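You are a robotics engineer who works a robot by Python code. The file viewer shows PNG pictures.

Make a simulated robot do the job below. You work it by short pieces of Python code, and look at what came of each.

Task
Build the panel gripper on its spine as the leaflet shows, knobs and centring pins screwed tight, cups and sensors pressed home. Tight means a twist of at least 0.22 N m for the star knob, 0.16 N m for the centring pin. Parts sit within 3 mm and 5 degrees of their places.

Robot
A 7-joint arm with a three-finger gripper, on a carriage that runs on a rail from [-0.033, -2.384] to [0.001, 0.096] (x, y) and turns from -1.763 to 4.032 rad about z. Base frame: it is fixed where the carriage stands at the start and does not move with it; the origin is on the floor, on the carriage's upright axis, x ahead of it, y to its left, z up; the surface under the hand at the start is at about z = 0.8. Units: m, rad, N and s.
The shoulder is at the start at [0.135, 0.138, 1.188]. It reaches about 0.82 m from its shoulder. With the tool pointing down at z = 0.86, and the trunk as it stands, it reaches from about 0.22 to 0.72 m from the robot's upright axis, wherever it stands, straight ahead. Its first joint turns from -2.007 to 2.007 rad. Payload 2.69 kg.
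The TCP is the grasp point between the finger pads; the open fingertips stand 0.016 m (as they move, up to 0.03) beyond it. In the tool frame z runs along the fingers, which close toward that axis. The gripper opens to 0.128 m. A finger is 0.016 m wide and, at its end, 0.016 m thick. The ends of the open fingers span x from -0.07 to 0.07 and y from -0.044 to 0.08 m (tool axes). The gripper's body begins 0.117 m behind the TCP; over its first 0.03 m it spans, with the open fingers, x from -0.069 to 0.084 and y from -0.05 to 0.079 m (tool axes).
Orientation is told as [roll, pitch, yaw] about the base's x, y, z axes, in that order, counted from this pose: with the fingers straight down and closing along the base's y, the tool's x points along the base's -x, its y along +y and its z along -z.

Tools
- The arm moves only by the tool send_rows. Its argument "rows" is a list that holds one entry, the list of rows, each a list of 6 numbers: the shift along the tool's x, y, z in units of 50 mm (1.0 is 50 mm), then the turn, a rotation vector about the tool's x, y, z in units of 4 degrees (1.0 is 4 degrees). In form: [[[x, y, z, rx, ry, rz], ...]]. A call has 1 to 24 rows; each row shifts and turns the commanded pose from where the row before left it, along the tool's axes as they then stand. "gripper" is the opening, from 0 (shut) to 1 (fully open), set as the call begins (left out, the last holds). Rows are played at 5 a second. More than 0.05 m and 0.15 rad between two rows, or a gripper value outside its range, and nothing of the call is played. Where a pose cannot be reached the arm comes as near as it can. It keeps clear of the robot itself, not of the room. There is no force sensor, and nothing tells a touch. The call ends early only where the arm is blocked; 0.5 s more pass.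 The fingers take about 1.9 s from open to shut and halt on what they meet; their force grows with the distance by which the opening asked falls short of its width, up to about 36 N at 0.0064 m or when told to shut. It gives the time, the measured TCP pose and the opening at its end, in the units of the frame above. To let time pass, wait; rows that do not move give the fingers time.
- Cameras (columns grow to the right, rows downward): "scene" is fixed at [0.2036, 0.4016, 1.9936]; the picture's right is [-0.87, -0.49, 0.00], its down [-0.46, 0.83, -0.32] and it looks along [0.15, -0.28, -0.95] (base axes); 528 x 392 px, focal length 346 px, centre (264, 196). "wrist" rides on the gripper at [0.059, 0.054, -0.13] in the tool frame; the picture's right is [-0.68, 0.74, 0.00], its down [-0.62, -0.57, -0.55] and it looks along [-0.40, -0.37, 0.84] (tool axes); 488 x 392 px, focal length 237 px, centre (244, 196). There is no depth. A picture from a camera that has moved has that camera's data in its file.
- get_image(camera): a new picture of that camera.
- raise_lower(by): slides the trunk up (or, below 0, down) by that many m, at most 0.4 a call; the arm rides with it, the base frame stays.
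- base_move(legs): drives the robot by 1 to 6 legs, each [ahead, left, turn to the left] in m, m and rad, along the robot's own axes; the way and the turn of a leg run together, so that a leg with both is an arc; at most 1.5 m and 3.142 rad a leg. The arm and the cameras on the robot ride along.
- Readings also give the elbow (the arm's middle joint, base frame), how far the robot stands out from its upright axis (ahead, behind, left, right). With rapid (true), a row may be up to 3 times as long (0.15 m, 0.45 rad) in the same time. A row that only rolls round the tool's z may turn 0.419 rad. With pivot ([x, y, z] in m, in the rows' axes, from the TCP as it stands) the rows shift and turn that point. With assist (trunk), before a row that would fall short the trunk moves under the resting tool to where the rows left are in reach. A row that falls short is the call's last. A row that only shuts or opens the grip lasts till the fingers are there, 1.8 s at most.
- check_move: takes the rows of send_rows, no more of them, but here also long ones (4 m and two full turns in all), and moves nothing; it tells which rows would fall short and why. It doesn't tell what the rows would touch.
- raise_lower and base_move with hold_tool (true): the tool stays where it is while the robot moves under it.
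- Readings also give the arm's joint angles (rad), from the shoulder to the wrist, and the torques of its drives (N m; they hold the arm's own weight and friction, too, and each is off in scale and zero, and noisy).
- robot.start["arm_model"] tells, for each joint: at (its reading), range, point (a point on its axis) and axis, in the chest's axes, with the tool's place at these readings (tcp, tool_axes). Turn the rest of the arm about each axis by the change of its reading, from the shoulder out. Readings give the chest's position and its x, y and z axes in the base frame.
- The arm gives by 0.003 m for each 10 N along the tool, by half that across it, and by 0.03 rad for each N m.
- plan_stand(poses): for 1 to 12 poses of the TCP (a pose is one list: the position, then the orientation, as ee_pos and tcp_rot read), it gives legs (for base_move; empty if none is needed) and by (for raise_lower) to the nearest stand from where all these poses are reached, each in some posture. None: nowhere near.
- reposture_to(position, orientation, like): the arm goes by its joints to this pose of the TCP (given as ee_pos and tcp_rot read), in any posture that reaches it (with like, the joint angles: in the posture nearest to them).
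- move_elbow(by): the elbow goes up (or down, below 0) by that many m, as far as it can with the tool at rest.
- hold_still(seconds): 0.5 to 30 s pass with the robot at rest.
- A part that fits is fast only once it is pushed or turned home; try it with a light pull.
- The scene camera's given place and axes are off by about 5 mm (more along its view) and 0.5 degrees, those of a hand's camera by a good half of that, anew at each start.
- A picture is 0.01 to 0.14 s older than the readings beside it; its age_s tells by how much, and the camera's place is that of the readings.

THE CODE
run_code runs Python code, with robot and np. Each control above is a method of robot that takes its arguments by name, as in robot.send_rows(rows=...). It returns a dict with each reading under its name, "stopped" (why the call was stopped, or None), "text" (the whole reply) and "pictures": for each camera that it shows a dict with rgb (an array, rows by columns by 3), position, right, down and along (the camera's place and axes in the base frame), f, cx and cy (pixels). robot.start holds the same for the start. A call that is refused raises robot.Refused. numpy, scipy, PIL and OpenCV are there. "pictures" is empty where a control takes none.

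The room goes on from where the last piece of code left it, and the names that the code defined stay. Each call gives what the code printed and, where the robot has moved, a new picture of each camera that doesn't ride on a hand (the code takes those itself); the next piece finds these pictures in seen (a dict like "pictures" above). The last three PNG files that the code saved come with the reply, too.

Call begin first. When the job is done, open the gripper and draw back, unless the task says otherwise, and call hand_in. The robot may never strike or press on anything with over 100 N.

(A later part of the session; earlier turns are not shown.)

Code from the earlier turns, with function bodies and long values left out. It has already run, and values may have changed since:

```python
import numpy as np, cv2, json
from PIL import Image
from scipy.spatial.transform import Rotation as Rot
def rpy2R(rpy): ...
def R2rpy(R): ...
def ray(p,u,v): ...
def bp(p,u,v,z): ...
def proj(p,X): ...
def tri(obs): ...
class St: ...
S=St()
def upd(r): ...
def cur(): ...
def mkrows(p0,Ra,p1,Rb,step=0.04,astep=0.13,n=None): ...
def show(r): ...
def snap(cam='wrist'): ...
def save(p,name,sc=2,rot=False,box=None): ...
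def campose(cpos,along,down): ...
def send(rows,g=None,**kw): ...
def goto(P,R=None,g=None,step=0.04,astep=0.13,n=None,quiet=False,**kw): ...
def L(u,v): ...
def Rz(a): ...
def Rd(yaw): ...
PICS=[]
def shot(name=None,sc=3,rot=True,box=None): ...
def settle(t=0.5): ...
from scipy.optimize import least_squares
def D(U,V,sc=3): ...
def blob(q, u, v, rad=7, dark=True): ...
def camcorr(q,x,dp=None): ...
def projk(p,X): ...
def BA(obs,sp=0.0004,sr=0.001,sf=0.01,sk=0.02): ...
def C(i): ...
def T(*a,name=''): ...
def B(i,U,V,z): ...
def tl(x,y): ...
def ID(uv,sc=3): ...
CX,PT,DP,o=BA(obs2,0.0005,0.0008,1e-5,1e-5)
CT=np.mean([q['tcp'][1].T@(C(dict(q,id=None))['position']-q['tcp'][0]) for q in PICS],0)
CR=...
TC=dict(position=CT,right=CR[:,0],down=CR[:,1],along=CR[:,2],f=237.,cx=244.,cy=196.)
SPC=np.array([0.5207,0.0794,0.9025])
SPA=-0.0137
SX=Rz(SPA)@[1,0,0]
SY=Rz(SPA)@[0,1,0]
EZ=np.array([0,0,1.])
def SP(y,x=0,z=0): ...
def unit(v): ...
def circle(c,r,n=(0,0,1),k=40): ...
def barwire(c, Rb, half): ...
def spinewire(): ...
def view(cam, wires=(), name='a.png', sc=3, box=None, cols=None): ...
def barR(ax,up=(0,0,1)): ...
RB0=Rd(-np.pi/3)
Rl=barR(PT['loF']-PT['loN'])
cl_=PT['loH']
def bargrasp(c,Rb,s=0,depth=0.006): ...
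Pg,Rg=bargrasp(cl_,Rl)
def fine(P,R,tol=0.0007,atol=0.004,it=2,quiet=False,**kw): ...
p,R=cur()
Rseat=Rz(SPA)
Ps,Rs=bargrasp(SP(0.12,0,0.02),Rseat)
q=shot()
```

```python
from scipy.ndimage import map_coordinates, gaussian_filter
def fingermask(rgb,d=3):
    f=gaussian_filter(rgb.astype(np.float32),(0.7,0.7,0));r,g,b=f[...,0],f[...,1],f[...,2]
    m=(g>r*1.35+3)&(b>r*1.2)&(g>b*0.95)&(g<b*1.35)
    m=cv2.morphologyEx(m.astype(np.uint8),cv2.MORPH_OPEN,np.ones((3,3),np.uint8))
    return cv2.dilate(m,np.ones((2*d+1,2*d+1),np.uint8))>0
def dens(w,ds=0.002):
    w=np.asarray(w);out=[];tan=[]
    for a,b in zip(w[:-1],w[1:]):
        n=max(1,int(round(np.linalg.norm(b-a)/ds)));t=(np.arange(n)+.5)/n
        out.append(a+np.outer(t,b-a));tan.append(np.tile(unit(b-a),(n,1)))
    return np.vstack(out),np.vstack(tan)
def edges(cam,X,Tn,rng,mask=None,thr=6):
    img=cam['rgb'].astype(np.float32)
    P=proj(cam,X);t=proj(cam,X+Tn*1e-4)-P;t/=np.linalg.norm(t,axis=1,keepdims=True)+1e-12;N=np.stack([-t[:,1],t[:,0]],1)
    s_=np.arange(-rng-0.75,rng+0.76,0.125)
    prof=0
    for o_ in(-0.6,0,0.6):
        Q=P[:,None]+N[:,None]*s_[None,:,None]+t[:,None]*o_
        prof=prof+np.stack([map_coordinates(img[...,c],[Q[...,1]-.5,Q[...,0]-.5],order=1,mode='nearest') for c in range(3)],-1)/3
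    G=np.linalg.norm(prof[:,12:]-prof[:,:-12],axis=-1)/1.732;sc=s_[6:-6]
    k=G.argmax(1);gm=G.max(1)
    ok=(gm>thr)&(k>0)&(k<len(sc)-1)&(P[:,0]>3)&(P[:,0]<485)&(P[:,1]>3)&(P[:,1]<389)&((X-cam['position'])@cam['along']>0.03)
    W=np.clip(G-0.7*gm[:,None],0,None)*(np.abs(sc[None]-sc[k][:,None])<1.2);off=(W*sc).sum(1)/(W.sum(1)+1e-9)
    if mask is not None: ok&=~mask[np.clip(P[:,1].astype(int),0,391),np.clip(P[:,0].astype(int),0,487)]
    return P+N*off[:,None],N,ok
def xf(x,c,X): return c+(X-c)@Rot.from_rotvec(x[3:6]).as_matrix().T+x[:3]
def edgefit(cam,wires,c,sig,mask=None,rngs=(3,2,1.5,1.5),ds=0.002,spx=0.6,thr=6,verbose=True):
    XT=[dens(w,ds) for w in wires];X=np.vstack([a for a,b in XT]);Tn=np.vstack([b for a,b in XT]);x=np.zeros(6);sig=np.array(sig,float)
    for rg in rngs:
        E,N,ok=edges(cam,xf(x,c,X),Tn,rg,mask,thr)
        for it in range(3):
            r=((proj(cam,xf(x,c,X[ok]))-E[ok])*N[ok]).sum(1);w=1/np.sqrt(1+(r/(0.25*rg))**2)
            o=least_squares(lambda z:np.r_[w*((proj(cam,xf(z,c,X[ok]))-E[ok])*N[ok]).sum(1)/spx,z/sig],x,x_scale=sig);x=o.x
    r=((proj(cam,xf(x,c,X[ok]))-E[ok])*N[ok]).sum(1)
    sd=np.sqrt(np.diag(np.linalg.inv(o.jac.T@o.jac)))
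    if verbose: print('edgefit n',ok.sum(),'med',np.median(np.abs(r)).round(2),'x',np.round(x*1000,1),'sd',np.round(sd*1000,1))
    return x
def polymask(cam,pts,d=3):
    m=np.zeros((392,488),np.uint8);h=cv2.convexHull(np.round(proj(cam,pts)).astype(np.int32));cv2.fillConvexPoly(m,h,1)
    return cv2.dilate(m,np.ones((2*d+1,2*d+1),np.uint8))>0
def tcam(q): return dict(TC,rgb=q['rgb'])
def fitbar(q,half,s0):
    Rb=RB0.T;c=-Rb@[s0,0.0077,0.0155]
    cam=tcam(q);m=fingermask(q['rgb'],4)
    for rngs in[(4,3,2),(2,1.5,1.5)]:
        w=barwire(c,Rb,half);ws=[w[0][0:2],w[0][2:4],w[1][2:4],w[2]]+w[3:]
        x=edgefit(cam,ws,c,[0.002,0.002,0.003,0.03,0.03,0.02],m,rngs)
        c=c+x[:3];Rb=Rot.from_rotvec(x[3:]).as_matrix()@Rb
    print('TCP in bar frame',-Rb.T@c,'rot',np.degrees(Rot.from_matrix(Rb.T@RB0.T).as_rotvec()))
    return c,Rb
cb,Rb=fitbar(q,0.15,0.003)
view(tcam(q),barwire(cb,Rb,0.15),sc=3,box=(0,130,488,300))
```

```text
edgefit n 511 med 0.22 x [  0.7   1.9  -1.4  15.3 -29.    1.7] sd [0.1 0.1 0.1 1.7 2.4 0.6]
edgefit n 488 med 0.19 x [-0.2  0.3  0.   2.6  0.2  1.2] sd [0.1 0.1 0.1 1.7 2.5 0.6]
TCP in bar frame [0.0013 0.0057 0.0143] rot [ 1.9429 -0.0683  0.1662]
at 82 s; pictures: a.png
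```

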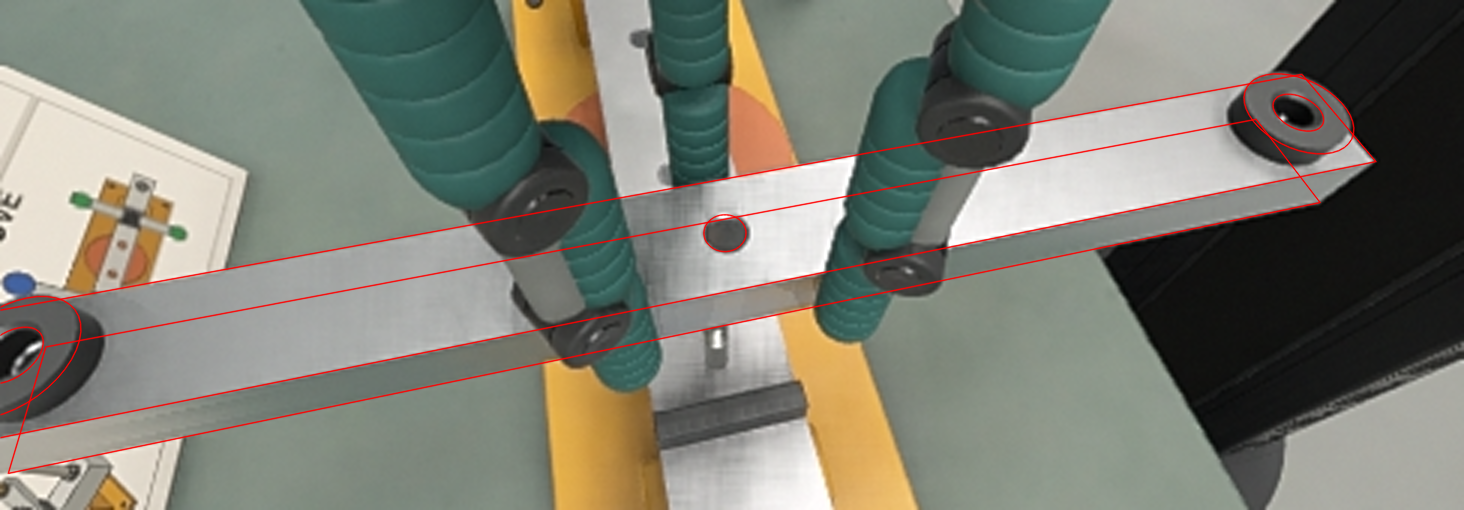

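```python
def genfit(cams,masks,wf,x0,sig,rngs=(2.5,2,1.5,1.5),n=30,spx=0.6,thr=6):
    # wf(x,k) -> list of polylines for camera k ; fixed number of samples per segment
    x0=np.array(x0,float);x=x0.copy();sig=np.array(sig,float)
    def samp(x,k):
        Xs=[];Ts=[]
        for w in wf(x,k):
            w=np.asarray(w);m=n if len(w)<8 else 1;t=(np.arange(m)+.5)/m
            d=w[1:]-w[:-1];Xs.append((w[:-1,None]+d[:,None]*t[None,:,None]).reshape(-1,3));Ts.append(np.repeat(d/np.linalg.norm(d,axis=1,keepdims=True),m,0))
        return np.vstack(Xs),np.vstack(Ts)
    for rg in rngs:
        EE=[edges(c,*samp(x,k),rg,masks[k],thr) for k,c in enumerate(cams)]
        rf=lambda z:np.concatenate([((proj(c,samp(z,k)[0][EE[k][2]])-EE[k][0][EE[k][2]])*EE[k][1][EE[k][2]]).sum(1) for k,c in enumerate(cams)])
        for it in range(2):
            w=1/np.sqrt(1+(rf(x)/(0.25*rg))**2)
            o=least_squares(lambda z:np.r_[w*rf(z)/spx,(z-x0)/sig],x,x_scale=sig);x=o.x
    r=rf(x);sd=np.sqrt(np.diag(np.linalg.inv(o.jac.T@o.jac)))
    print('genfit n',len(r),'med',np.median(np.abs(r)).round(2),'\n  x',np.round(x,4),'\n  sd',np.round(sd*1000,2))
    return x
Rsh=barR((PT['shF']-PT['shN'])*[1,1,0]);csh=PT['shH']
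ids=[1,10,11,12];cams=[C(i) for i in ids]
def wf(x,k):
    c=csh+x[:3];R=Rz(x[3])@Rsh;w,h,L=x[4:7];side=np.sign((cams[k]['position']-c)@R[:,1])
    o=[np.array([[-L,-w/2,0],[L,-w/2,0],[L,w/2,0],[-L,w/2,0],[-L,-w/2,0]]),circle([0,0,0],x[7])]
    if k>0:o.append(np.array([[-L,side*w/2,-h],[L,side*w/2,-h]]))
    for s_ in(-1,1): o+=[circle([s_*x[8],0,x[9]],x[10]),circle([s_*x[8],0,x[9]],x[11])]
    return [c+a@R.T for a in o]
xs=genfit(cams,[fingermask(c['rgb'],4) for c in cams],wf,[0,0,0,0,0.03,0.02,0.1215,0.005,0.105,0.006,0.013,0.006],[.002]*3+[.02]+[.002]*8)
```

```text
genfit n 1049 med 0.2 
  x [-0.0001 -0.0007 -0.0013  0.0002  0.0305  0.02    0.1231  0.0054  0.105   0.0074  0.0127  0.0049] 
  sd [0.05 0.07 0.13 0.57 0.13 0.21 0.1  0.08 0.08 0.13 0.06 0.08]
at 82 s; pictures: none, as the robot has not moved
```

```python
ids=[0,6,7,8];cams=[C(i) for i in ids]
def wf(x,k):
    c=SPC+x[:3];R=Rz(SPA+x[3]);w,L,rs,rp,ri,ro,rh,ys,yp,yb=x[4:14]
    o=[np.array([[-w,-L,0],[w,-L,0],[w,L,0],[-w,L,0],[-w,-L,0]])]
    for s_ in(-1,1):
        o+=[circle([0,s_*ys,0],rs),circle([0,s_*yp,0],rp)]
        for t in(-1,1): o+=[np.array([[xx,s_*yb+t*y,rh] for y,xx in[(ri,-w),(ro,-w),(ro,w),(ri,w),(ri,-w)]])]
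    return [c+a@R.T for a in o]
xs=genfit(cams,[fingermask(c['rgb'],4) for c in cams],wf,[0,0,0,0,0.024,0.245,0.0065,0.0045,0.017,0.0255,0.01,0.04,0.215,0.12],[.002]*3+[.02]+[.002]*10,n=20)
```

```text
genfit n 1257 med 0.19 
  x [ 0.0001  0.0002 -0.0001  0.0001  0.0241  0.2461  0.0066  0.0041  0.0172  0.0261  0.0118  0.0402  0.2152  0.1207] 
  sd [0.03 0.04 0.12 0.28 0.04 0.19 0.05 0.09 0.08 0.07 0.15 0.07 0.15 0.07]
at 82 s; pictures: none, as the robot has not moved
```

```python
SPC=SPC+[0.0001,0.0002,-0.0001];YB=0.1203
def barwire(c,Rb,half):
    L=half+0.018;w=0.0151;out=[]
    top=np.array([[-L,-w,0],[L,-w,0],[L,w,0],[-L,w,0],[-L,-w,0]]);bot=top-[0,0,0.02]
    out+=[top,bot,circle([0,0,0],0.0053)]
    for s_ in(-1,1): out+=[circle([s_*half,0,0.007],0.0127),circle([s_*half,0,0.007],0.005)]
    return [c+w_@Rb.T for w_ in out]
def spinewire(studs=True,rails=True):
    o=[np.array([SP(y,x) for y,x in[(-.246,-.024),(.246,-.024),(.246,.024),(-.246,.024),(-.246,-.024)]])]
    for s_ in(-1,1):
        o+=[circle(SP(s_*.04),.0066),circle(SP(s_*.215),.0041)]
        if studs:o+=[circle(SP(s_*YB),.004),circle(SP(s_*YB,0,.033),.004)]
        if rails:
          for t in(-1,1):
            o+=[np.array([SP(s_*YB+t*y,x,.012) for y,x in[(.0172,-.024),(.026,-.024),(.026,.024),(.0172,.024),(.0172,-.024)]])]
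    return o
def movecam(cam,x,c):
    # world moved by x about c  ->  camera moved by the inverse
    Ri=Rot.from_rotvec(x[3:]).as_matrix().T
    return dict(cam,position=c+Ri@(cam['position']-c-x[:3]),right=Ri@cam['right'],down=Ri@cam['down'],along=Ri@cam['along'])
def toolof(cam):
    R=np.stack([cam['right'],cam['down'],cam['along']],1)@CR.T
    return cam['position']-R@CT,R
def locate(q,extra=None,wires=None,verbose=True):
    cam=C(q);m=fingermask(q['rgb'],4)
    if extra is not None: m|=extra
    c=q['tcp'][0]
    x=edgefit(cam,wires or spinewire(False),c,[0.0006]*3+[0.001]*3,m,(2.5,1.5,1.5),spx=1.0,verbose=verbose)
    cam=movecam(cam,x,c);return cam
cb,Rb=fitbar(q,0.15,0.002)
def barmask(q,cb,Rb,half):
    w=barwire(cb,Rb,half);return polymask(tcam(q),np.vstack(w[:2]),3)
def baralign(q,cb,Rb,half,ys):
    cam=locate(q,barmask(q,cb,Rb,half));p,R=toolof(cam)
    hb=p+R@(cb-Rb[:,2]*0.02);Rw=R@Rb
    e=Rseat.T@(hb-SP(ys));er=Rot.from_matrix(Rseat.T@Rw).as_rotvec()
    print('hole bottom rel. seat mm',np.round(e*1000,1),'rot deg',np.round(np.degrees(er),2),' tcp(cam)-tcp(read)',np.round((p-q['tcp'][0])*1000,1))
    return cam,p,R,hb,Rw
def relmove(dp,dR=None,R=None,pivot=None,n=None,g=None,step=0.012,st=True):
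    # world-frame shift/turn of the commanded pose
    p0,Ra=cur();Rb_=Ra if dR is None else dR@Ra
    dp=np.array(dp,float)
    if pivot is not None and dR is not None: dp=dp+(dR@(p0-pivot)-(p0-pivot))
    r=send(mkrows(p0,Ra,p0+dp,Rb_,step,0.1,n),g)
    if st and not r.get('stopped'): settle()
    return r
cam,p,R,hb,Rw=baralign(q,cb,Rb,0.15,YB)
relmove(SP(YB,0,0.043)-hb,Rseat@Rw.T,pivot=hb);show(S.r)
q=shot();cb2,Rb2=fitbar(q,0.15,0.002)
cam,p,R,hb,Rw=baralign(q,cb,Rb,0.15,YB);print(S.r['joint torques'])
view(cam,spinewire()+barwire(p+R@cb,R@Rb,0.15),sc=6,box=(160,160,330,310))
```

```text
edgefit n 522 med 0.2 x [  0.7   0.7  -0.5  10.1 -29.5  -0.2] sd [0.1 0.1 0.1 1.6 2.3 0.5]
edgefit n 500 med 0.18 x [-0.1 -0.   0.1 -0.5 -1.7 -0.6] sd [0.1 0.1 0.1 1.6 2.4 0.6]
TCP in bar frame [0.0019 0.0063 0.0153] rot [ 1.8182  0.4198 -0.0496]
edgefit n 470 med 0.17 x [ 0.  -0.6 -0.4  0.9  0.   0.5] sd [0.1 0.2 0.3 0.8 1.  0.5]
hole bottom rel. seat mm [-3.3  2.2 66.8] rot deg [-2.13 -0.51 -0.22]  tcp(cam)-tcp(read) [-0.4  1.7 -0.7]
t 83.9 pos [0.5265, 0.2036, 0.9822] rot [0.01, 0.038, -1.058] w 0.0442 q [0.866, -1.422, 0.784, 1.475, -0.223, 1.018, 1.312] stop None
pic 16
edgefit n 508 med 0.2 x [  0.8   0.7  -0.5   9.3 -28.2  -0.1] sd [0.1 0.1 0.1 1.6 2.3 0.5]
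edgefit n 486 med 0.18 x [-0.  -0.   0.1 -0.6 -1.3 -0.6] sd [0.1 0.1 0.1 1.6 2.4 0.6]
TCP in bar frame [0.0019 0.0063 0.0152] rot [ 1.7123  0.4175 -0.0386]
edgefit n 465 med 0.17 x [-1.9 -0.7  1.3 -0.2  0.5 -0.2] sd [0.1 0.1 0.3 0.8 1.  0.5]
hole bottom rel. seat mm [ 0.5 -0.6 44.1] rot deg [0.35 0.14 0.2 ]  tcp(cam)-tcp(read) [-1.5  1.7 -0.3]
[0.53, -0.06, -17.67, -6.35, 0.08, -0.06, -0.05]
at 84 s; pictures: scene, a.png
```

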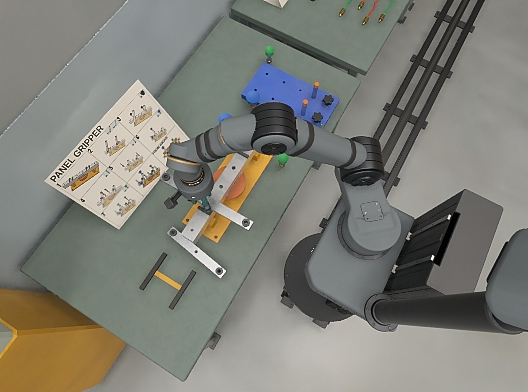

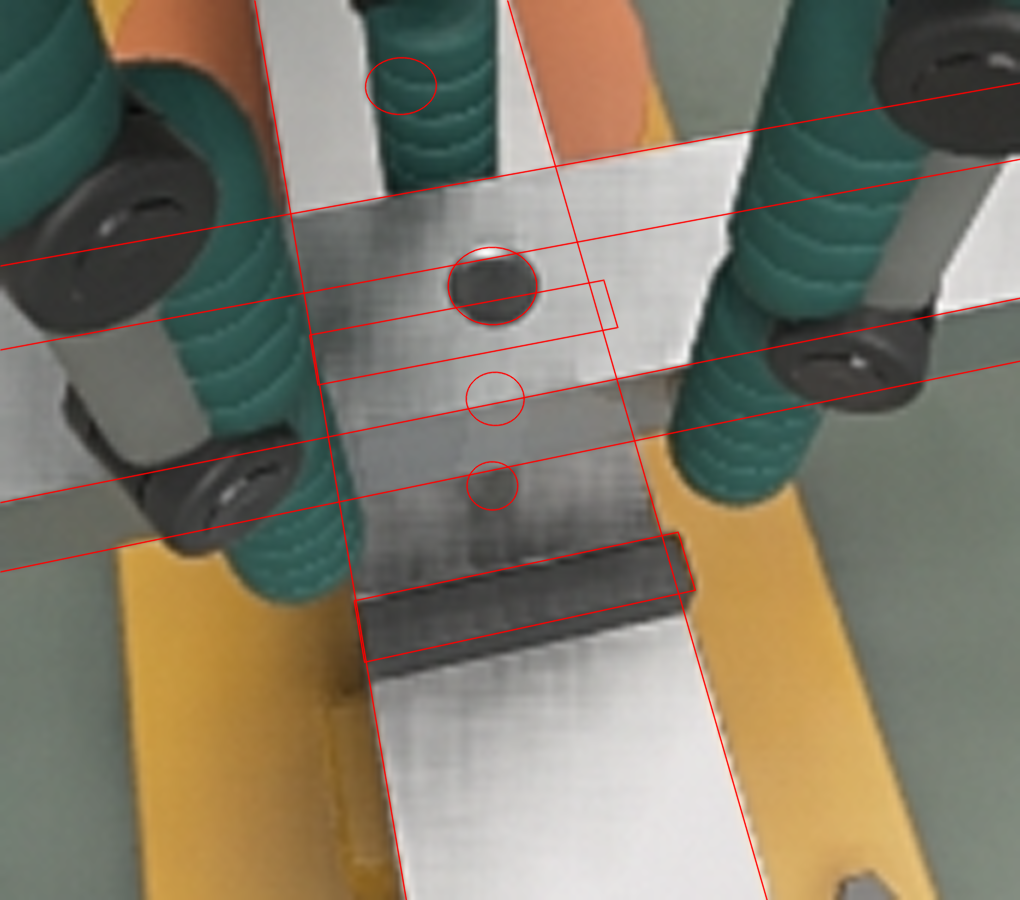

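```python
relmove(SP(YB,0,0.029)-hb,step=0.005);show(S.r)
q=shot();cb2,Rb2=fitbar(q,0.15,0.002)
cam,p,R,hb,Rw=baralign(q,cb2,Rb2,0.15,YB);print(S.r['joint torques'])
view(cam,spinewire()+barwire(p+R@cb,R@Rb,0.15),sc=5,box=(160,160,330,310))
```

```text
t 85.7 pos [0.5245, 0.2045, 0.968] rot [0.011, 0.038, -1.058] w 0.0442 q [0.874, -1.435, 0.813, 1.484, -0.208, 0.97, 1.326] stop None
pic 17
edgefit n 512 med 0.2 x [  0.7   0.7  -0.5  10.2 -27.4   0.4] sd [0.1 0.1 0.1 1.6 2.3 0.5]
edgefit n 493 med 0.19 x [-0.1 -0.   0.1 -0.9 -1.4 -0.7] sd [0.1 0.1 0.1 1.6 2.4 0.6]
TCP in bar frame [0.0018 0.0063 0.0153] rot [ 1.696   0.3652 -0.0203]
edgefit n 437 med 0.21 x [-1.1  0.2  0.   0.8  0.3  0.1] sd [0.1 0.1 0.3 0.8 1.  0.4]
hole bottom rel. seat mm [-0.5 -0.2 29.2] rot deg [0.49 0.13 0.15]  tcp(cam)-tcp(read) [-0.6  1.2 -1.1]
[0.36, 0.47, -17.45, -6.03, 0.01, 0.24, 0.0]
at 86 s; pictures: scene, a.png
```

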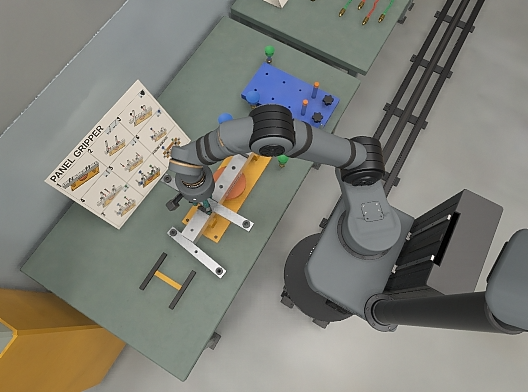

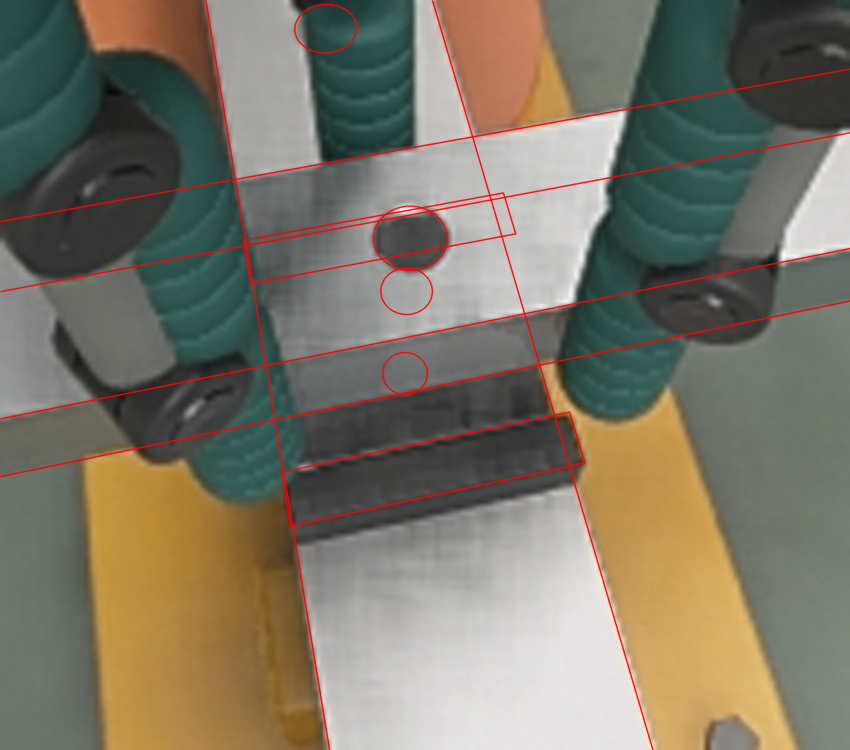

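```python
relmove(SP(YB,0,0.0085)-hb,step=0.005);show(S.r)
q=shot();cb2,Rb2=fitbar(q,0.15,0.002)
cam,p,R,hb,Rw=baralign(q,cb2,Rb2,0.15,YB);print(S.r['joint torques'])
view(cam,spinewire()+barwire(p+R@cb,R@Rb,0.15),sc=5,box=(160,160,330,310))
```

```text
t 87.4 pos [0.5247, 0.2049, 0.9455] rot [0.011, 0.04, -1.056] w 0.0442 q [0.88, -1.44, 0.86, 1.484, -0.187, 0.913, 1.339] stop None
pic 18
edgefit n 518 med 0.21 x [  0.7   0.8  -0.6  11.3 -28.2   0.8] sd [0.1 0.1 0.1 1.6 2.4 0.5]
edgefit n 496 med 0.19 x [-0.   0.   0.1 -0.6 -1.2 -0.5] sd [0.1 0.1 0.1 1.6 2.5 0.6]
TCP in bar frame [0.0017 0.0062 0.0152] rot [1.7626 0.3089 0.0132]
edgefit n 415 med 0.17 x [-1.3  0.6 -0.1  1.2  0.3 -0. ] sd [0.1 0.1 0.2 0.8 1.  0.4]
hole bottom rel. seat mm [0.1 0.5 8.9] rot deg [0.49 0.21 0.04]  tcp(cam)-tcp(read) [-0.2  1.4  1. ]
[1.23, 1.11, -17.54, -5.61, -0.32, 0.2, -0.07]
at 87 s; pictures: scene, a.png
```

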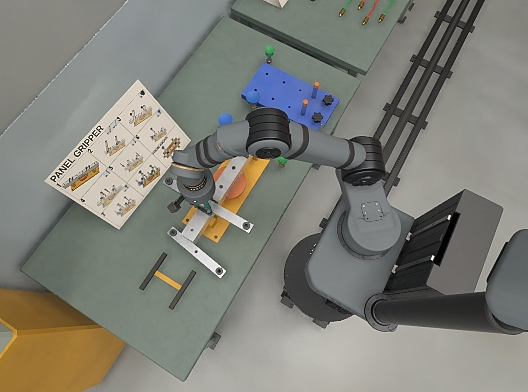

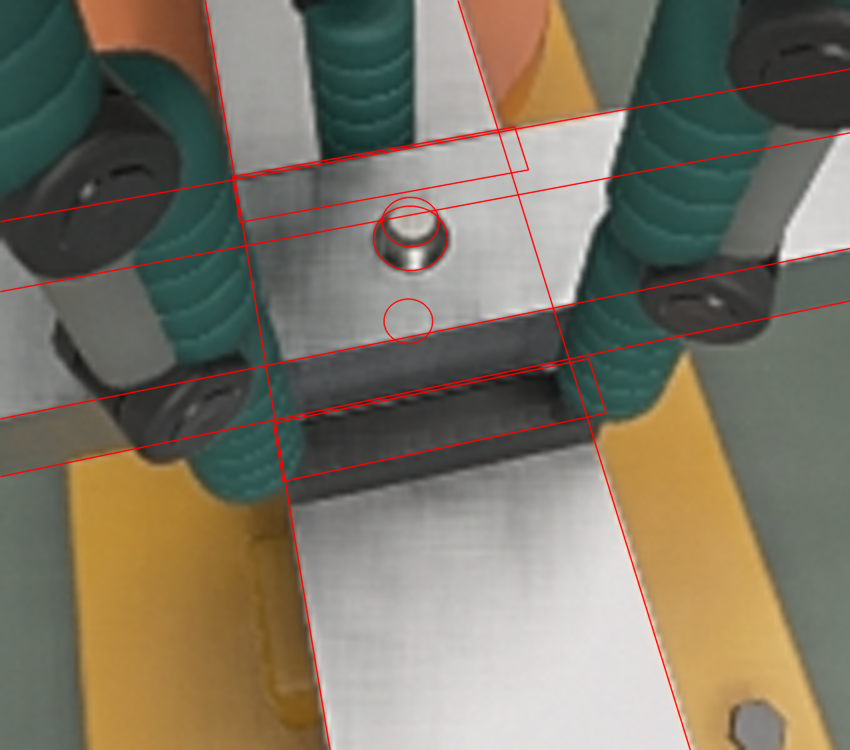

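```python
send([[0]*6]*3,g=0.345);show(S.r)
send([[0]*6]*2,g=0.45);show(S.r)
relmove([0,0,0.05],g=0.55,step=0.02)
q=shot();cam=locate(q,polymask(C(q),np.vstack(barwire(SP(YB,0,0.02),Rseat,0.15)[:2])))
view(cam,spinewire()+barwire(SP(YB,0,0.02),Rseat,0.15),sc=3,box=(0,130,488,340))
```

```text
t 88.3 pos [0.525, 0.2043, 0.9474] rot [0.014, 0.034, -1.058] w 0.0449 q [0.881, -1.443, 0.859, 1.487, -0.192, 0.909, 1.351] stop None
t 89.1 pos [0.5245, 0.2028, 0.946] rot [0.014, 0.034, -1.06] w 0.0573 q [0.881, -1.443, 0.859, 1.487, -0.192, 0.908, 1.349] stop None
pic 19
edgefit n 480 med 0.17 x [-0.6  0.   0.9  0.7  0.2  1. ] sd [0.1 0.2 0.3 0.8 1.  0.5]
at 91 s; pictures: scene, a.png
```

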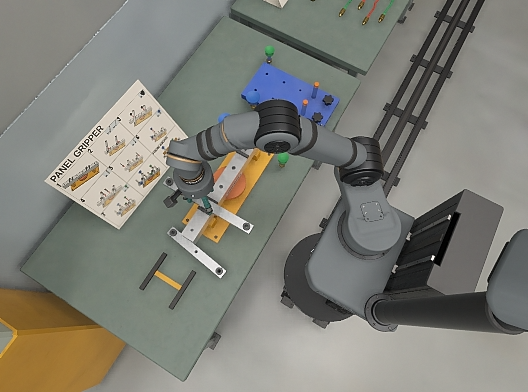

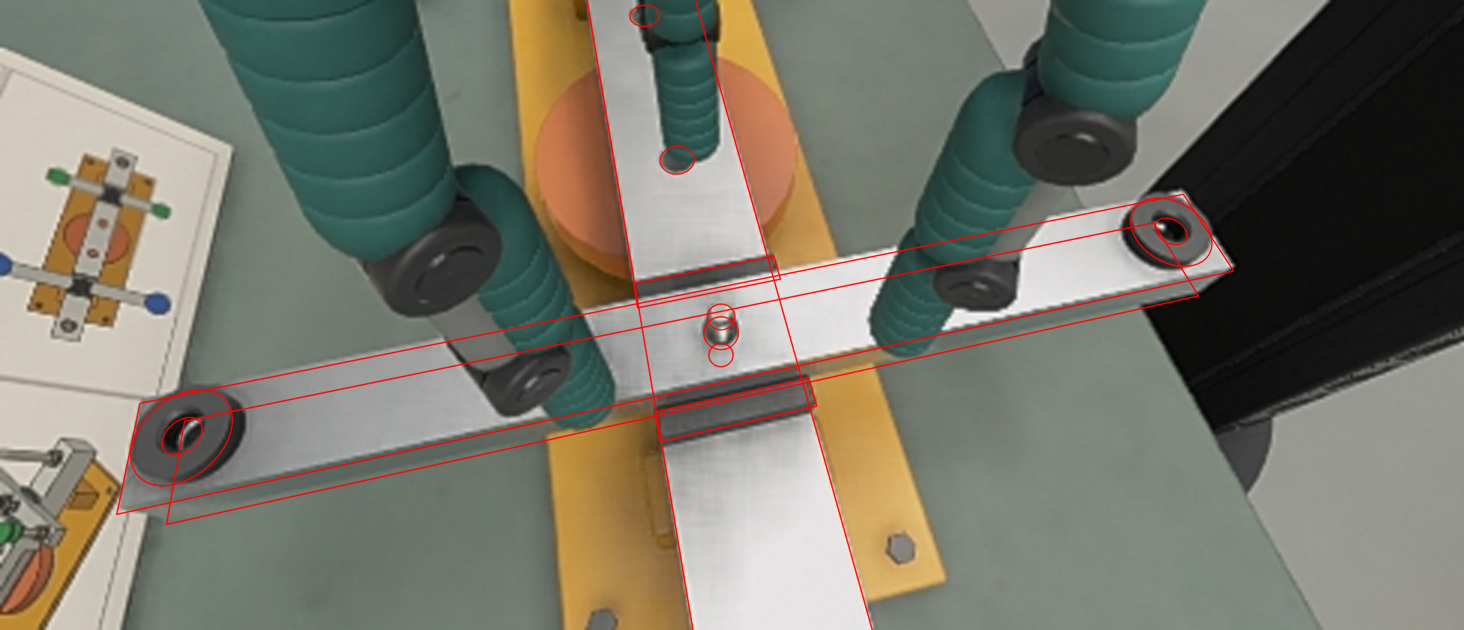

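```python
print('rack ends',B(12,726,452,0.816),B(12,755,448,0.816),B(12,471,481,0.816),B(12,502,478,0.816))
csh=PT['shH']+[-0.0001,-0.0007,-0.0013]
Pg,Rg=bargrasp(csh,Rsh,-0.02);print(Pg)
goto([Pg[0],Pg[1]+0.005,0.99],Rg,g=0.53,quiet=True)
fine(Pg+[0,0,0.04],Rg,step=0.025,it=1)
q=shot();view(C(q),barwire(csh,Rsh,0.105),sc=3,box=(0,30,488,330))
```

```text
rack ends [0.4721 0.4025 0.816 ] [0.4579 0.4023 0.816 ] [0.5914 0.4003 0.816 ] [0.5773 0.4009 0.816 ]
[0.4743 0.3529 0.8399]
t 95.5 pos [0.4743, 0.3526, 0.8808] rot [0.002, 0.003, -1.203] w 0.0677 q [0.627, -1.522, 1.098, 1.276, -0.232, 0.894, 1.862] stop None
   err [-0.  -0.3  0.9] [ 0.2  -0.05 -0.05]
pic 20
at 96 s; pictures: scene, a.png
```

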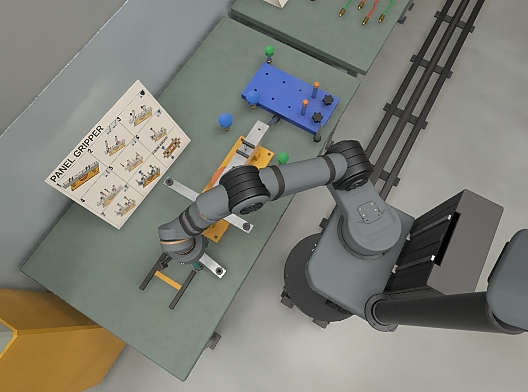

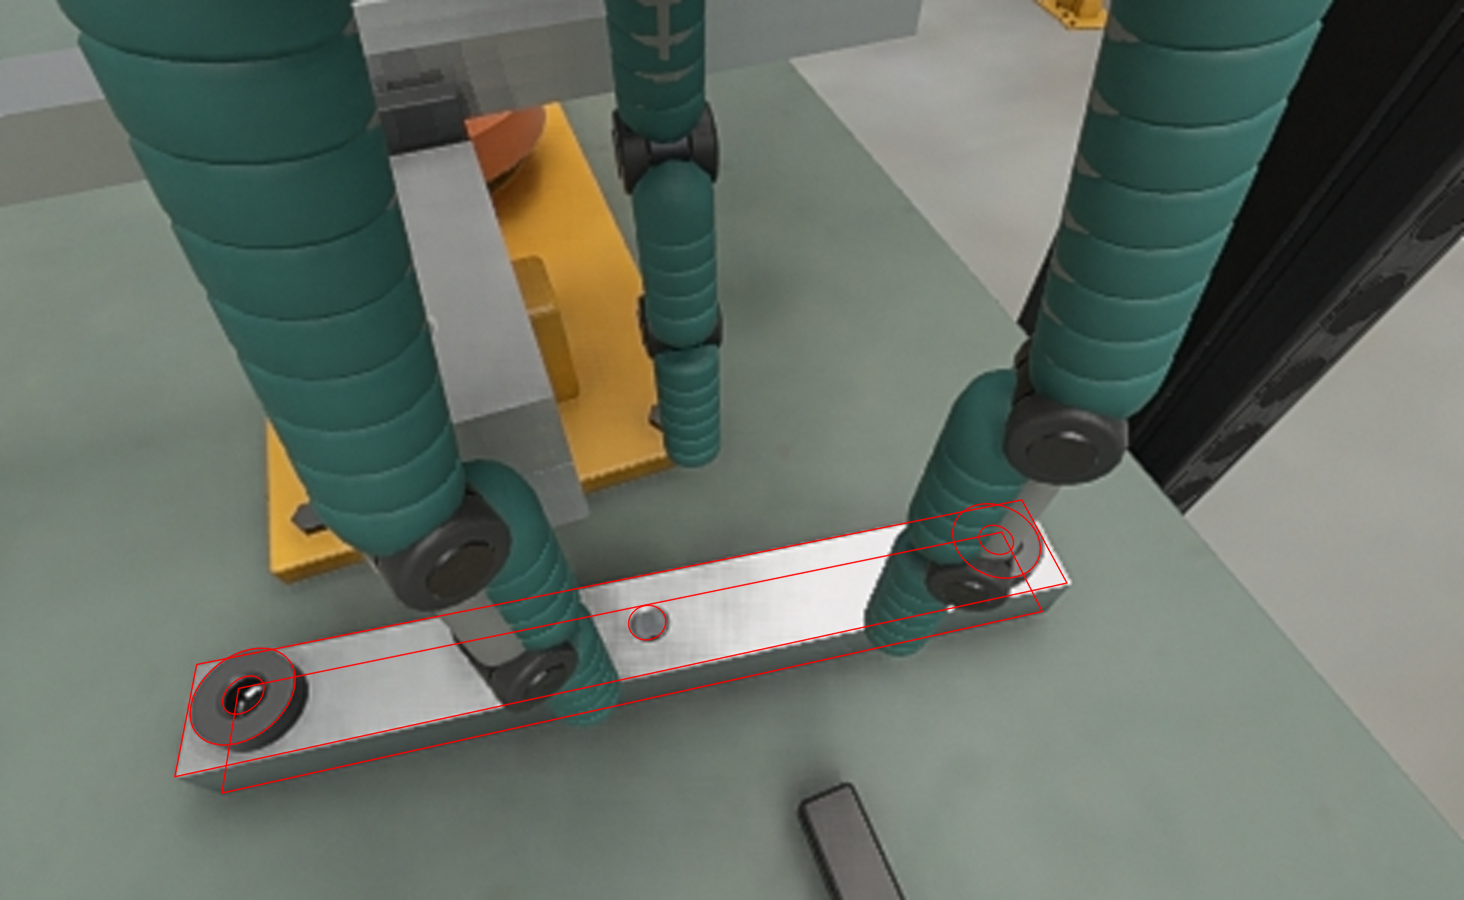

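```python
relmove(Pg-cur()[0],step=0.012);show(S.r)
send([[0]*6],g=0.39);send([[0]*6],g=0.0);settle();show(S.r)
assert 0.041<S.r['grip_width']<0.048
relmove([0,0,0.014],step=0.007,st=False)
relmove([0,0.028,0.003],step=0.01,st=False)
relmove([0,0,0.15],step=0.025,st=False);show(S.r)
Ps,Rs=bargrasp(SP(-YB,0,0.02),Rseat,-0.02)
goto(Ps+[0,0,0.07],Rs,step=0.03);settle()
q=shot();cb,Rb=fitbar(q,0.105,-0.02)
cam,p,R,hb,Rw=baralign(q,cb,Rb,0.105,-YB);print(S.r['joint torques'])
view(cam,spinewire()+barwire(p+R@cb,R@Rb,0.105),sc=3,box=(0,100,488,392))
```

```text
t 97.3 pos [0.4745, 0.3525, 0.8396] rot [0.002, 0.003, -1.203] w 0.0677 q [0.611, -1.506, 1.203, 1.241, -0.208, 0.81, 1.885] stop None
t 99.3 pos [0.4743, 0.3524, 0.8396] rot [-0.001, 0.001, -1.201] w 0.0443 q [0.611, -1.506, 1.203, 1.243, -0.208, 0.81, 1.883] stop None
t 103.2 pos [0.474, 0.3777, 1.005] rot [-0.003, -0.004, -1.203] w 0.0443 q [0.511, -1.442, 0.874, 1.218, -0.344, 1.237, 1.791] stop None
t 106.6 pos [0.5037, -0.0288, 1.0075] rot [-0.001, 0.001, -1.06] w 0.0443 q [1.276, -1.363, 0.658, 1.655, -0.257, 0.969, 0.888] stop None
   err [ 4.4  3.9 -1.4] [0.02 0.08 0.05]
pic 21
edgefit n 376 med 0.23 x [ 0.6  0.2 -0.3 -1.7 -5.7  0.8] sd [0.1 0.1 0.1 2.3 2.9 1. ]
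edgefit n 368 med 0.19 x [-0.1 -0.1  0.3 -0.2 -1.4 -0.4] sd [0.1 0.1 0.1 2.4 2.9 1.1]
TCP in bar frame [-0.0198  0.0071  0.0156] rot [0.2965 0.3009 0.0188]
edgefit n 268 med 0.19 x [-1.1 -0.4  1.1 -0.1  0.3  0. ] sd [0.1 0.2 0.3 0.9 1.  0.9]
hole bottom rel. seat mm [ 4.2  3.9 68.6] rot deg [-0.23 -0.14 -0.01]  tcp(cam)-tcp(read) [-1.1  0.4 -0.4]
[0.39, 0.51, -15.45, -6.39, -0.01, -0.19, 0.03]
at 107 s; pictures: scene, a.png
```

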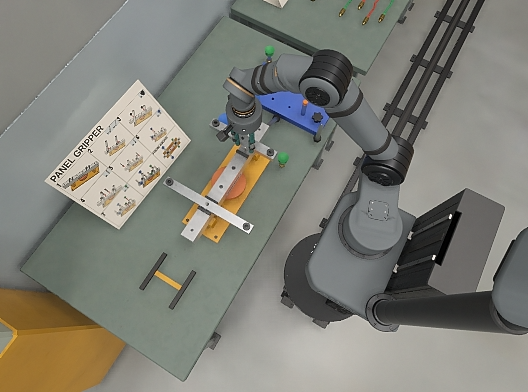

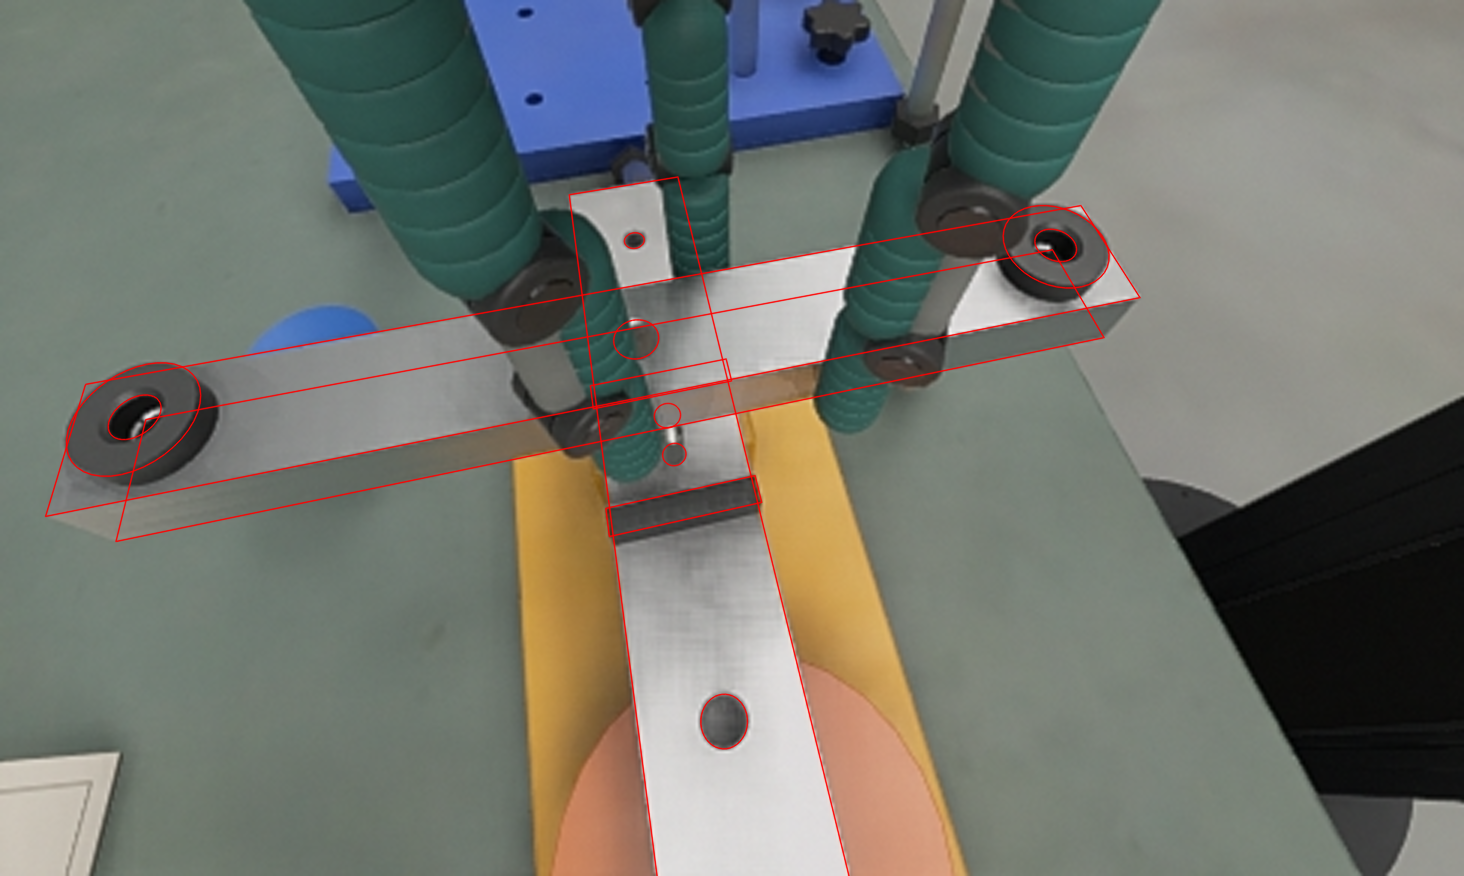

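```python
for zt in [0.040,0.028]:
    relmove(SP(-YB,0,zt)-hb,step=0.008 if zt>0.035 else 0.005);show(S.r)
    q=shot();cb2,Rb2=fitbar(q,0.105,-0.02)
    cam,p,R,hb,Rw=baralign(q,cb2,Rb2,0.105,-YB);print(S.r['joint torques'])
    if np.linalg.norm((hb-SP(-YB))[:2])>0.001 and zt>0.035:
        relmove(SP(-YB,0,0.038)-hb);q=shot();cam,p,R,hb,Rw=baralign(q,cb2,Rb2,0.105,-YB)
view(cam,spinewire()+barwire(p+R@cb,R@Rb,0.105),sc=5,box=(160,160,330,310))
```

```text
t 108.9 pos [0.4978, -0.0331, 0.9792] rot [-0.001, 0.003, -1.06] w 0.0443 q [1.306, -1.386, 0.712, 1.689, -0.223, 0.864, 0.911] stop None
pic 22
edgefit n 391 med 0.21 x [ 0.5  0.2 -0.2 -1.3 -6.8  0.6] sd [0.1 0.1 0.1 2.2 2.8 1. ]
edgefit n 376 med 0.16 x [-0.1 -0.1  0.3  0.1 -1.3 -0.4] sd [0.1 0.1 0.1 2.3 2.9 1.1]
TCP in bar frame [-0.0198  0.0071  0.0157] rot [0.367  0.2949 0.0151]
edgefit n 239 med 0.23 x [-0.8  0.5  1.   0.   0.1  0.3] sd [0.1 0.2 0.3 0.9 1.  0.8]
hole bottom rel. seat mm [-2.1 -0.5 40.9] rot deg [-0.31 -0.28  0.04]  tcp(cam)-tcp(read) [-0.6 -0.4 -0.3]
[0.14, 0.41, -16.0, -5.82, -0.04, -0.15, -0.03]
pic 23
edgefit n 240 med 0.17 x [-1.3 -1.4  1.  -0.3  0.2  0.4] sd [0.1 0.2 0.3 0.9 1.  0.8]
hole bottom rel. seat mm [ 0.2  0.2 37.7] rot deg [-0.19 -0.15  0.03]  tcp(cam)-tcp(read) [ 0.3 -0.2 -0.3]
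t 111.5 pos [0.4993, -0.0347, 0.9656] rot [-0.001, 0.003, -1.06] w 0.0443 q [1.306, -1.386, 0.745, 1.686, -0.213, 0.827, 0.922] stop None
pic 24
edgefit n 393 med 0.21 x [ 0.5  0.2 -0.2 -2.  -5.6  0.7] sd [0.1 0.1 0.1 2.3 2.8 1. ]
edgefit n 377 med 0.16 x [-0.1 -0.1  0.3 -0.3 -1.7 -0.6] sd [0.1 0.1 0.1 2.4 2.9 1.1]
TCP in bar frame [-0.0198  0.0072  0.0157] rot [0.2938 0.3235 0.0054]
edgefit n 231 med 0.19 x [-0.8  0.3  0.9  0.   0.1  0.4] sd [0.1 0.2 0.3 0.9 1.  0.8]
hole bottom rel. seat mm [-0.2 -0.2 28. ] rot deg [-0.17 -0.2   0.02]  tcp(cam)-tcp(read) [-0.2  1.4  0.4]
[0.18, 0.39, -15.98, -5.83, -0.04, -0.13, 0.02]
at 111 s; pictures: scene, a.png
```

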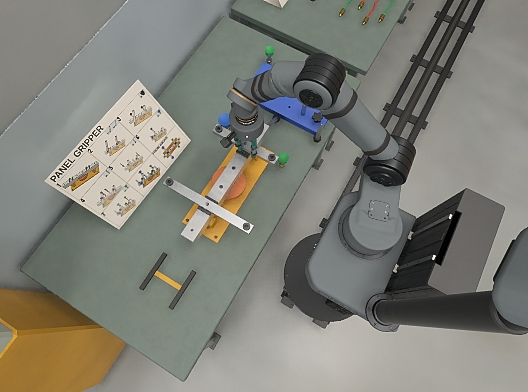

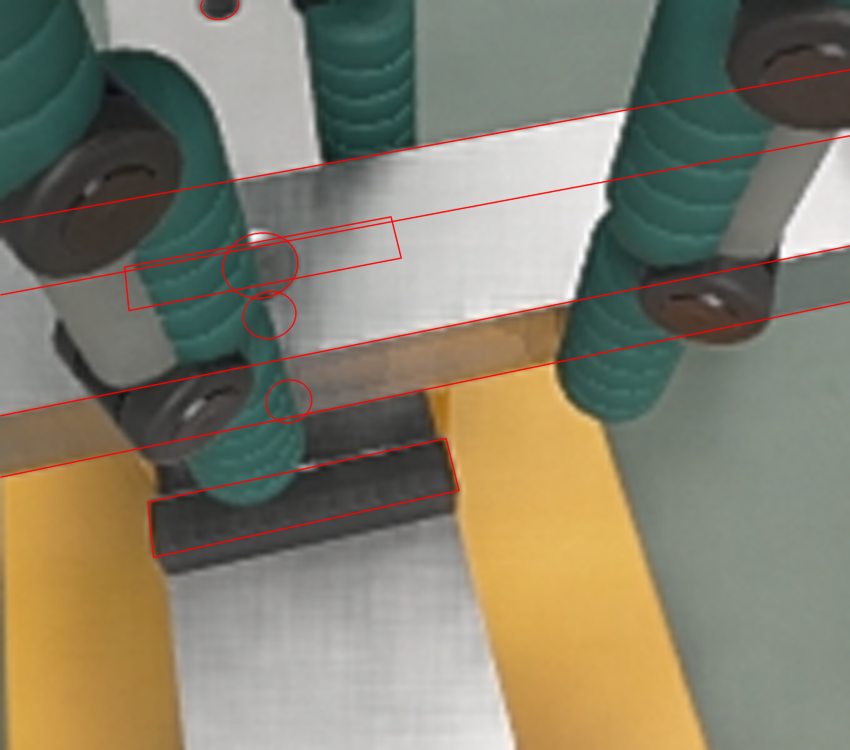

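```python
relmove(SP(-YB,0,0.0072)-hb,step=0.005);show(S.r)
q=shot();cb2,Rb2=fitbar(q,0.105,-0.02)
cam,p,R,hb,Rw=baralign(q,cb2,Rb2,0.105,-YB);print(S.r['joint torques'])
assert hb[2]-SPC[2]<0.0105
send([[0]*6]*3,g=0.345);show(S.r)
send([[0]*6]*2,g=0.45);show(S.r)
relmove([0,0,0.05],g=0.55,step=0.02)
q=shot();cam=locate(q,polymask(C(q),np.vstack(barwire(SP(-YB,0,0.02),Rseat,0.105)[:2])))
view(cam,spinewire()+barwire(SP(-YB,0,0.02),Rseat,0.105),sc=3,box=(0,100,488,340))
```

```text
t 113.3 pos [0.5002, -0.0333, 0.9452] rot [-0.001, 0.001, -1.06] w 0.0443 q [1.309, -1.393, 0.799, 1.688, -0.197, 0.763, 0.944] stop None
pic 25
edgefit n 390 med 0.24 x [ 0.3  0.5 -0.2  1.7 -5.4  2.3] sd [0.1 0.1 0.1 2.4 2.8 1.1]
edgefit n 375 med 0.17 x [-0.  -0.1  0.2 -0.4 -1.6 -0.6] sd [0.1 0.1 0.1 2.5 2.9 1.2]
TCP in bar frame [-0.0201  0.0071  0.0156] rot [0.3834 0.1325 0.0963]
edgefit n 220 med 0.25 x [-0.1  0.9  1.   0.4 -0.1  0.4] sd [0.1 0.2 0.2 0.9 1.  0.8]
hole bottom rel. seat mm [0.5 0.2 6.3] rot deg [-0.29 -0.12 -0.05]  tcp(cam)-tcp(read) [-0.6  0.4 -1. ]
[-0.01, 0.16, -16.28, -5.52, 0.1, -0.01, -0.01]
t 114.6 pos [0.4999, -0.0337, 0.9453] rot [-0.001, 0.003, -1.062] w 0.0454 q [1.307, -1.388, 0.799, 1.688, -0.195, 0.766, 0.941] stop None
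t 115.4 pos [0.4999, -0.0337, 0.9453] rot [-0.001, 0.003, -1.062] w 0.0579 q [1.307, -1.389, 0.798, 1.688, -0.195, 0.766, 0.941] stop None
pic 26
edgefit n 298 med 0.17 x [-0.  -1.8  1.1 -0.2 -0.1  0.4] sd [0.1 0.2 0.3 0.9 1.  0.7]
at 117 s; pictures: scene, a.png
```

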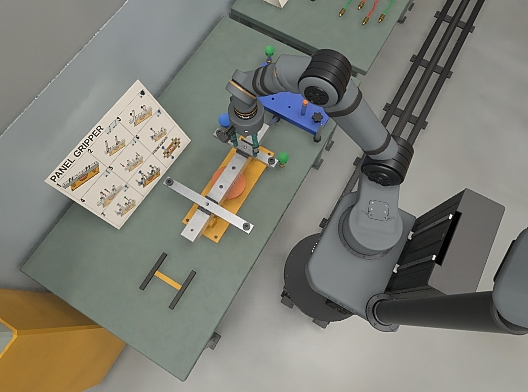

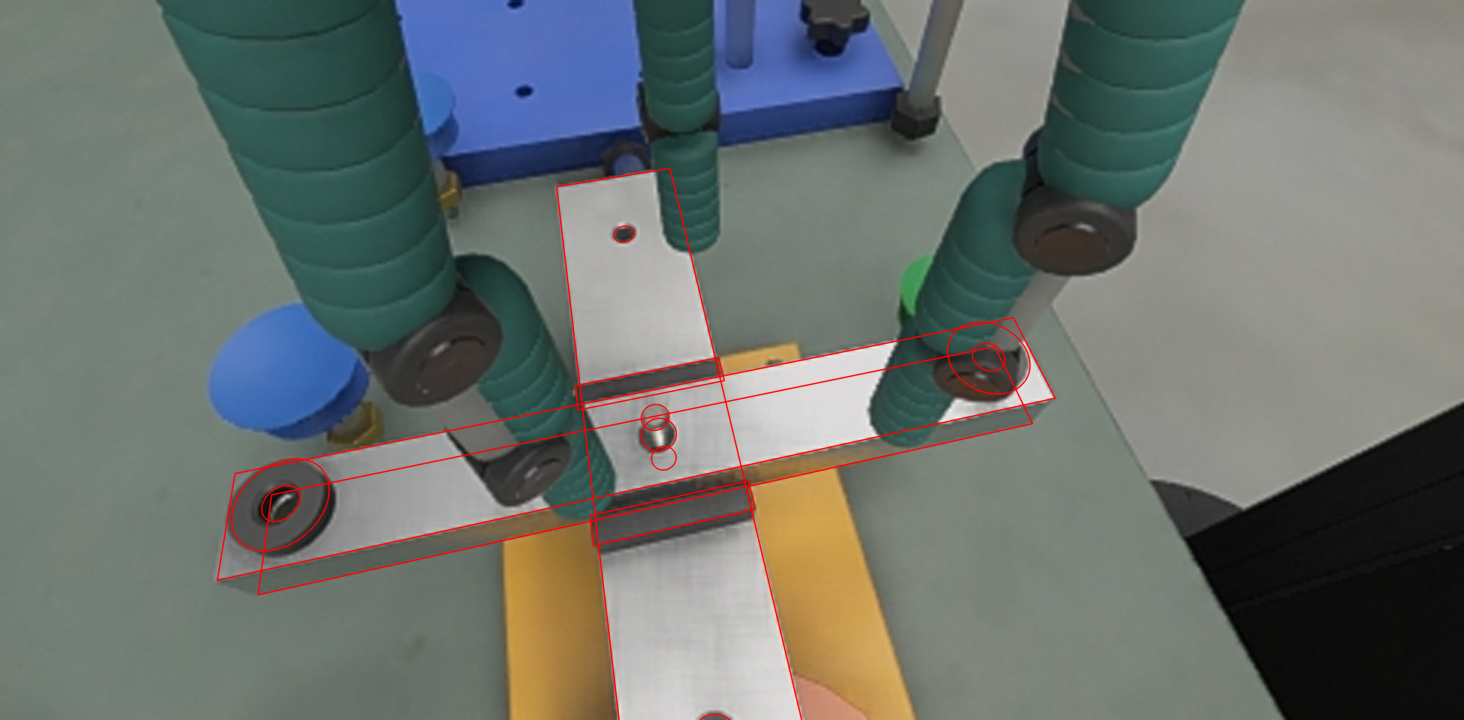

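```python
relmove([0,0,0.04],st=False)
r=upd(robot.base_move(legs=[[0,-0.17,0]],hold_tool=True));print(r['text'])
K1=np.array([0.3651,-0.314,0.8585]);K2=np.array([0.3641,-0.4053,0.8585])
goto([K1[0],K1[1],1.0],Rd(np.radians(-30)),g=0.45,quiet=True)
fine(K1+[0,0,0.06],Rd(np.radians(-30)),step=0.025,it=1)
q=shot();view(C(q),[circle(K1,0.02),circle(K2,0.02)],sc=3,box=(0,50,488,350))
view(C(26),[circle(K1,0.02),circle(K1-[0,0,0.012],0.02),circle(K1-[0,0,0.029],0.008)],'b.png',sc=10,box=(240,80,330,150))
```

```text
t: 123.3
ee_pos: [0.499, -0.0361, 1.0343]
tcp_rot: [-0.001, 0.003, -1.06]
grip_width: 0.0698
joint angles: [1.009, -1.482, 0.62, 1.595, -0.29, 1.087, 1.237]
joint torques: [0.68, 0.3, -13.96, -5.48, 0.02, -0.09, -0.11]
elbow: [0.3173, -0.13, 1.4278]
trunk travel left (down, up): [-0.831, 0.159]
robot x, y, heading: [-0.0003, -0.0869, -0.001]
stands out: [0.571, 0.219, 0.394, 2.509]
chest position: [-0.0007, -0.0877, 1.2135]
chest axes: [[1.0, 0.0008, -0.0002], [-0.0008, 1.0, 0.0001], [0.0002, -0.0001, 1.0]]
t 128.6 pos [0.3662, -0.314, 0.9208] rot [-0.001, -0.003, -0.523] w 0.0579 q [1.698, -1.485, 0.737, 2.046, -0.108, 0.412, 0.211] stop None
   err [1.1 0.  2.3] [-0.14 -0.12  0.03]
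pic 27
at 129 s; pictures: scene, a.png, b.png
```

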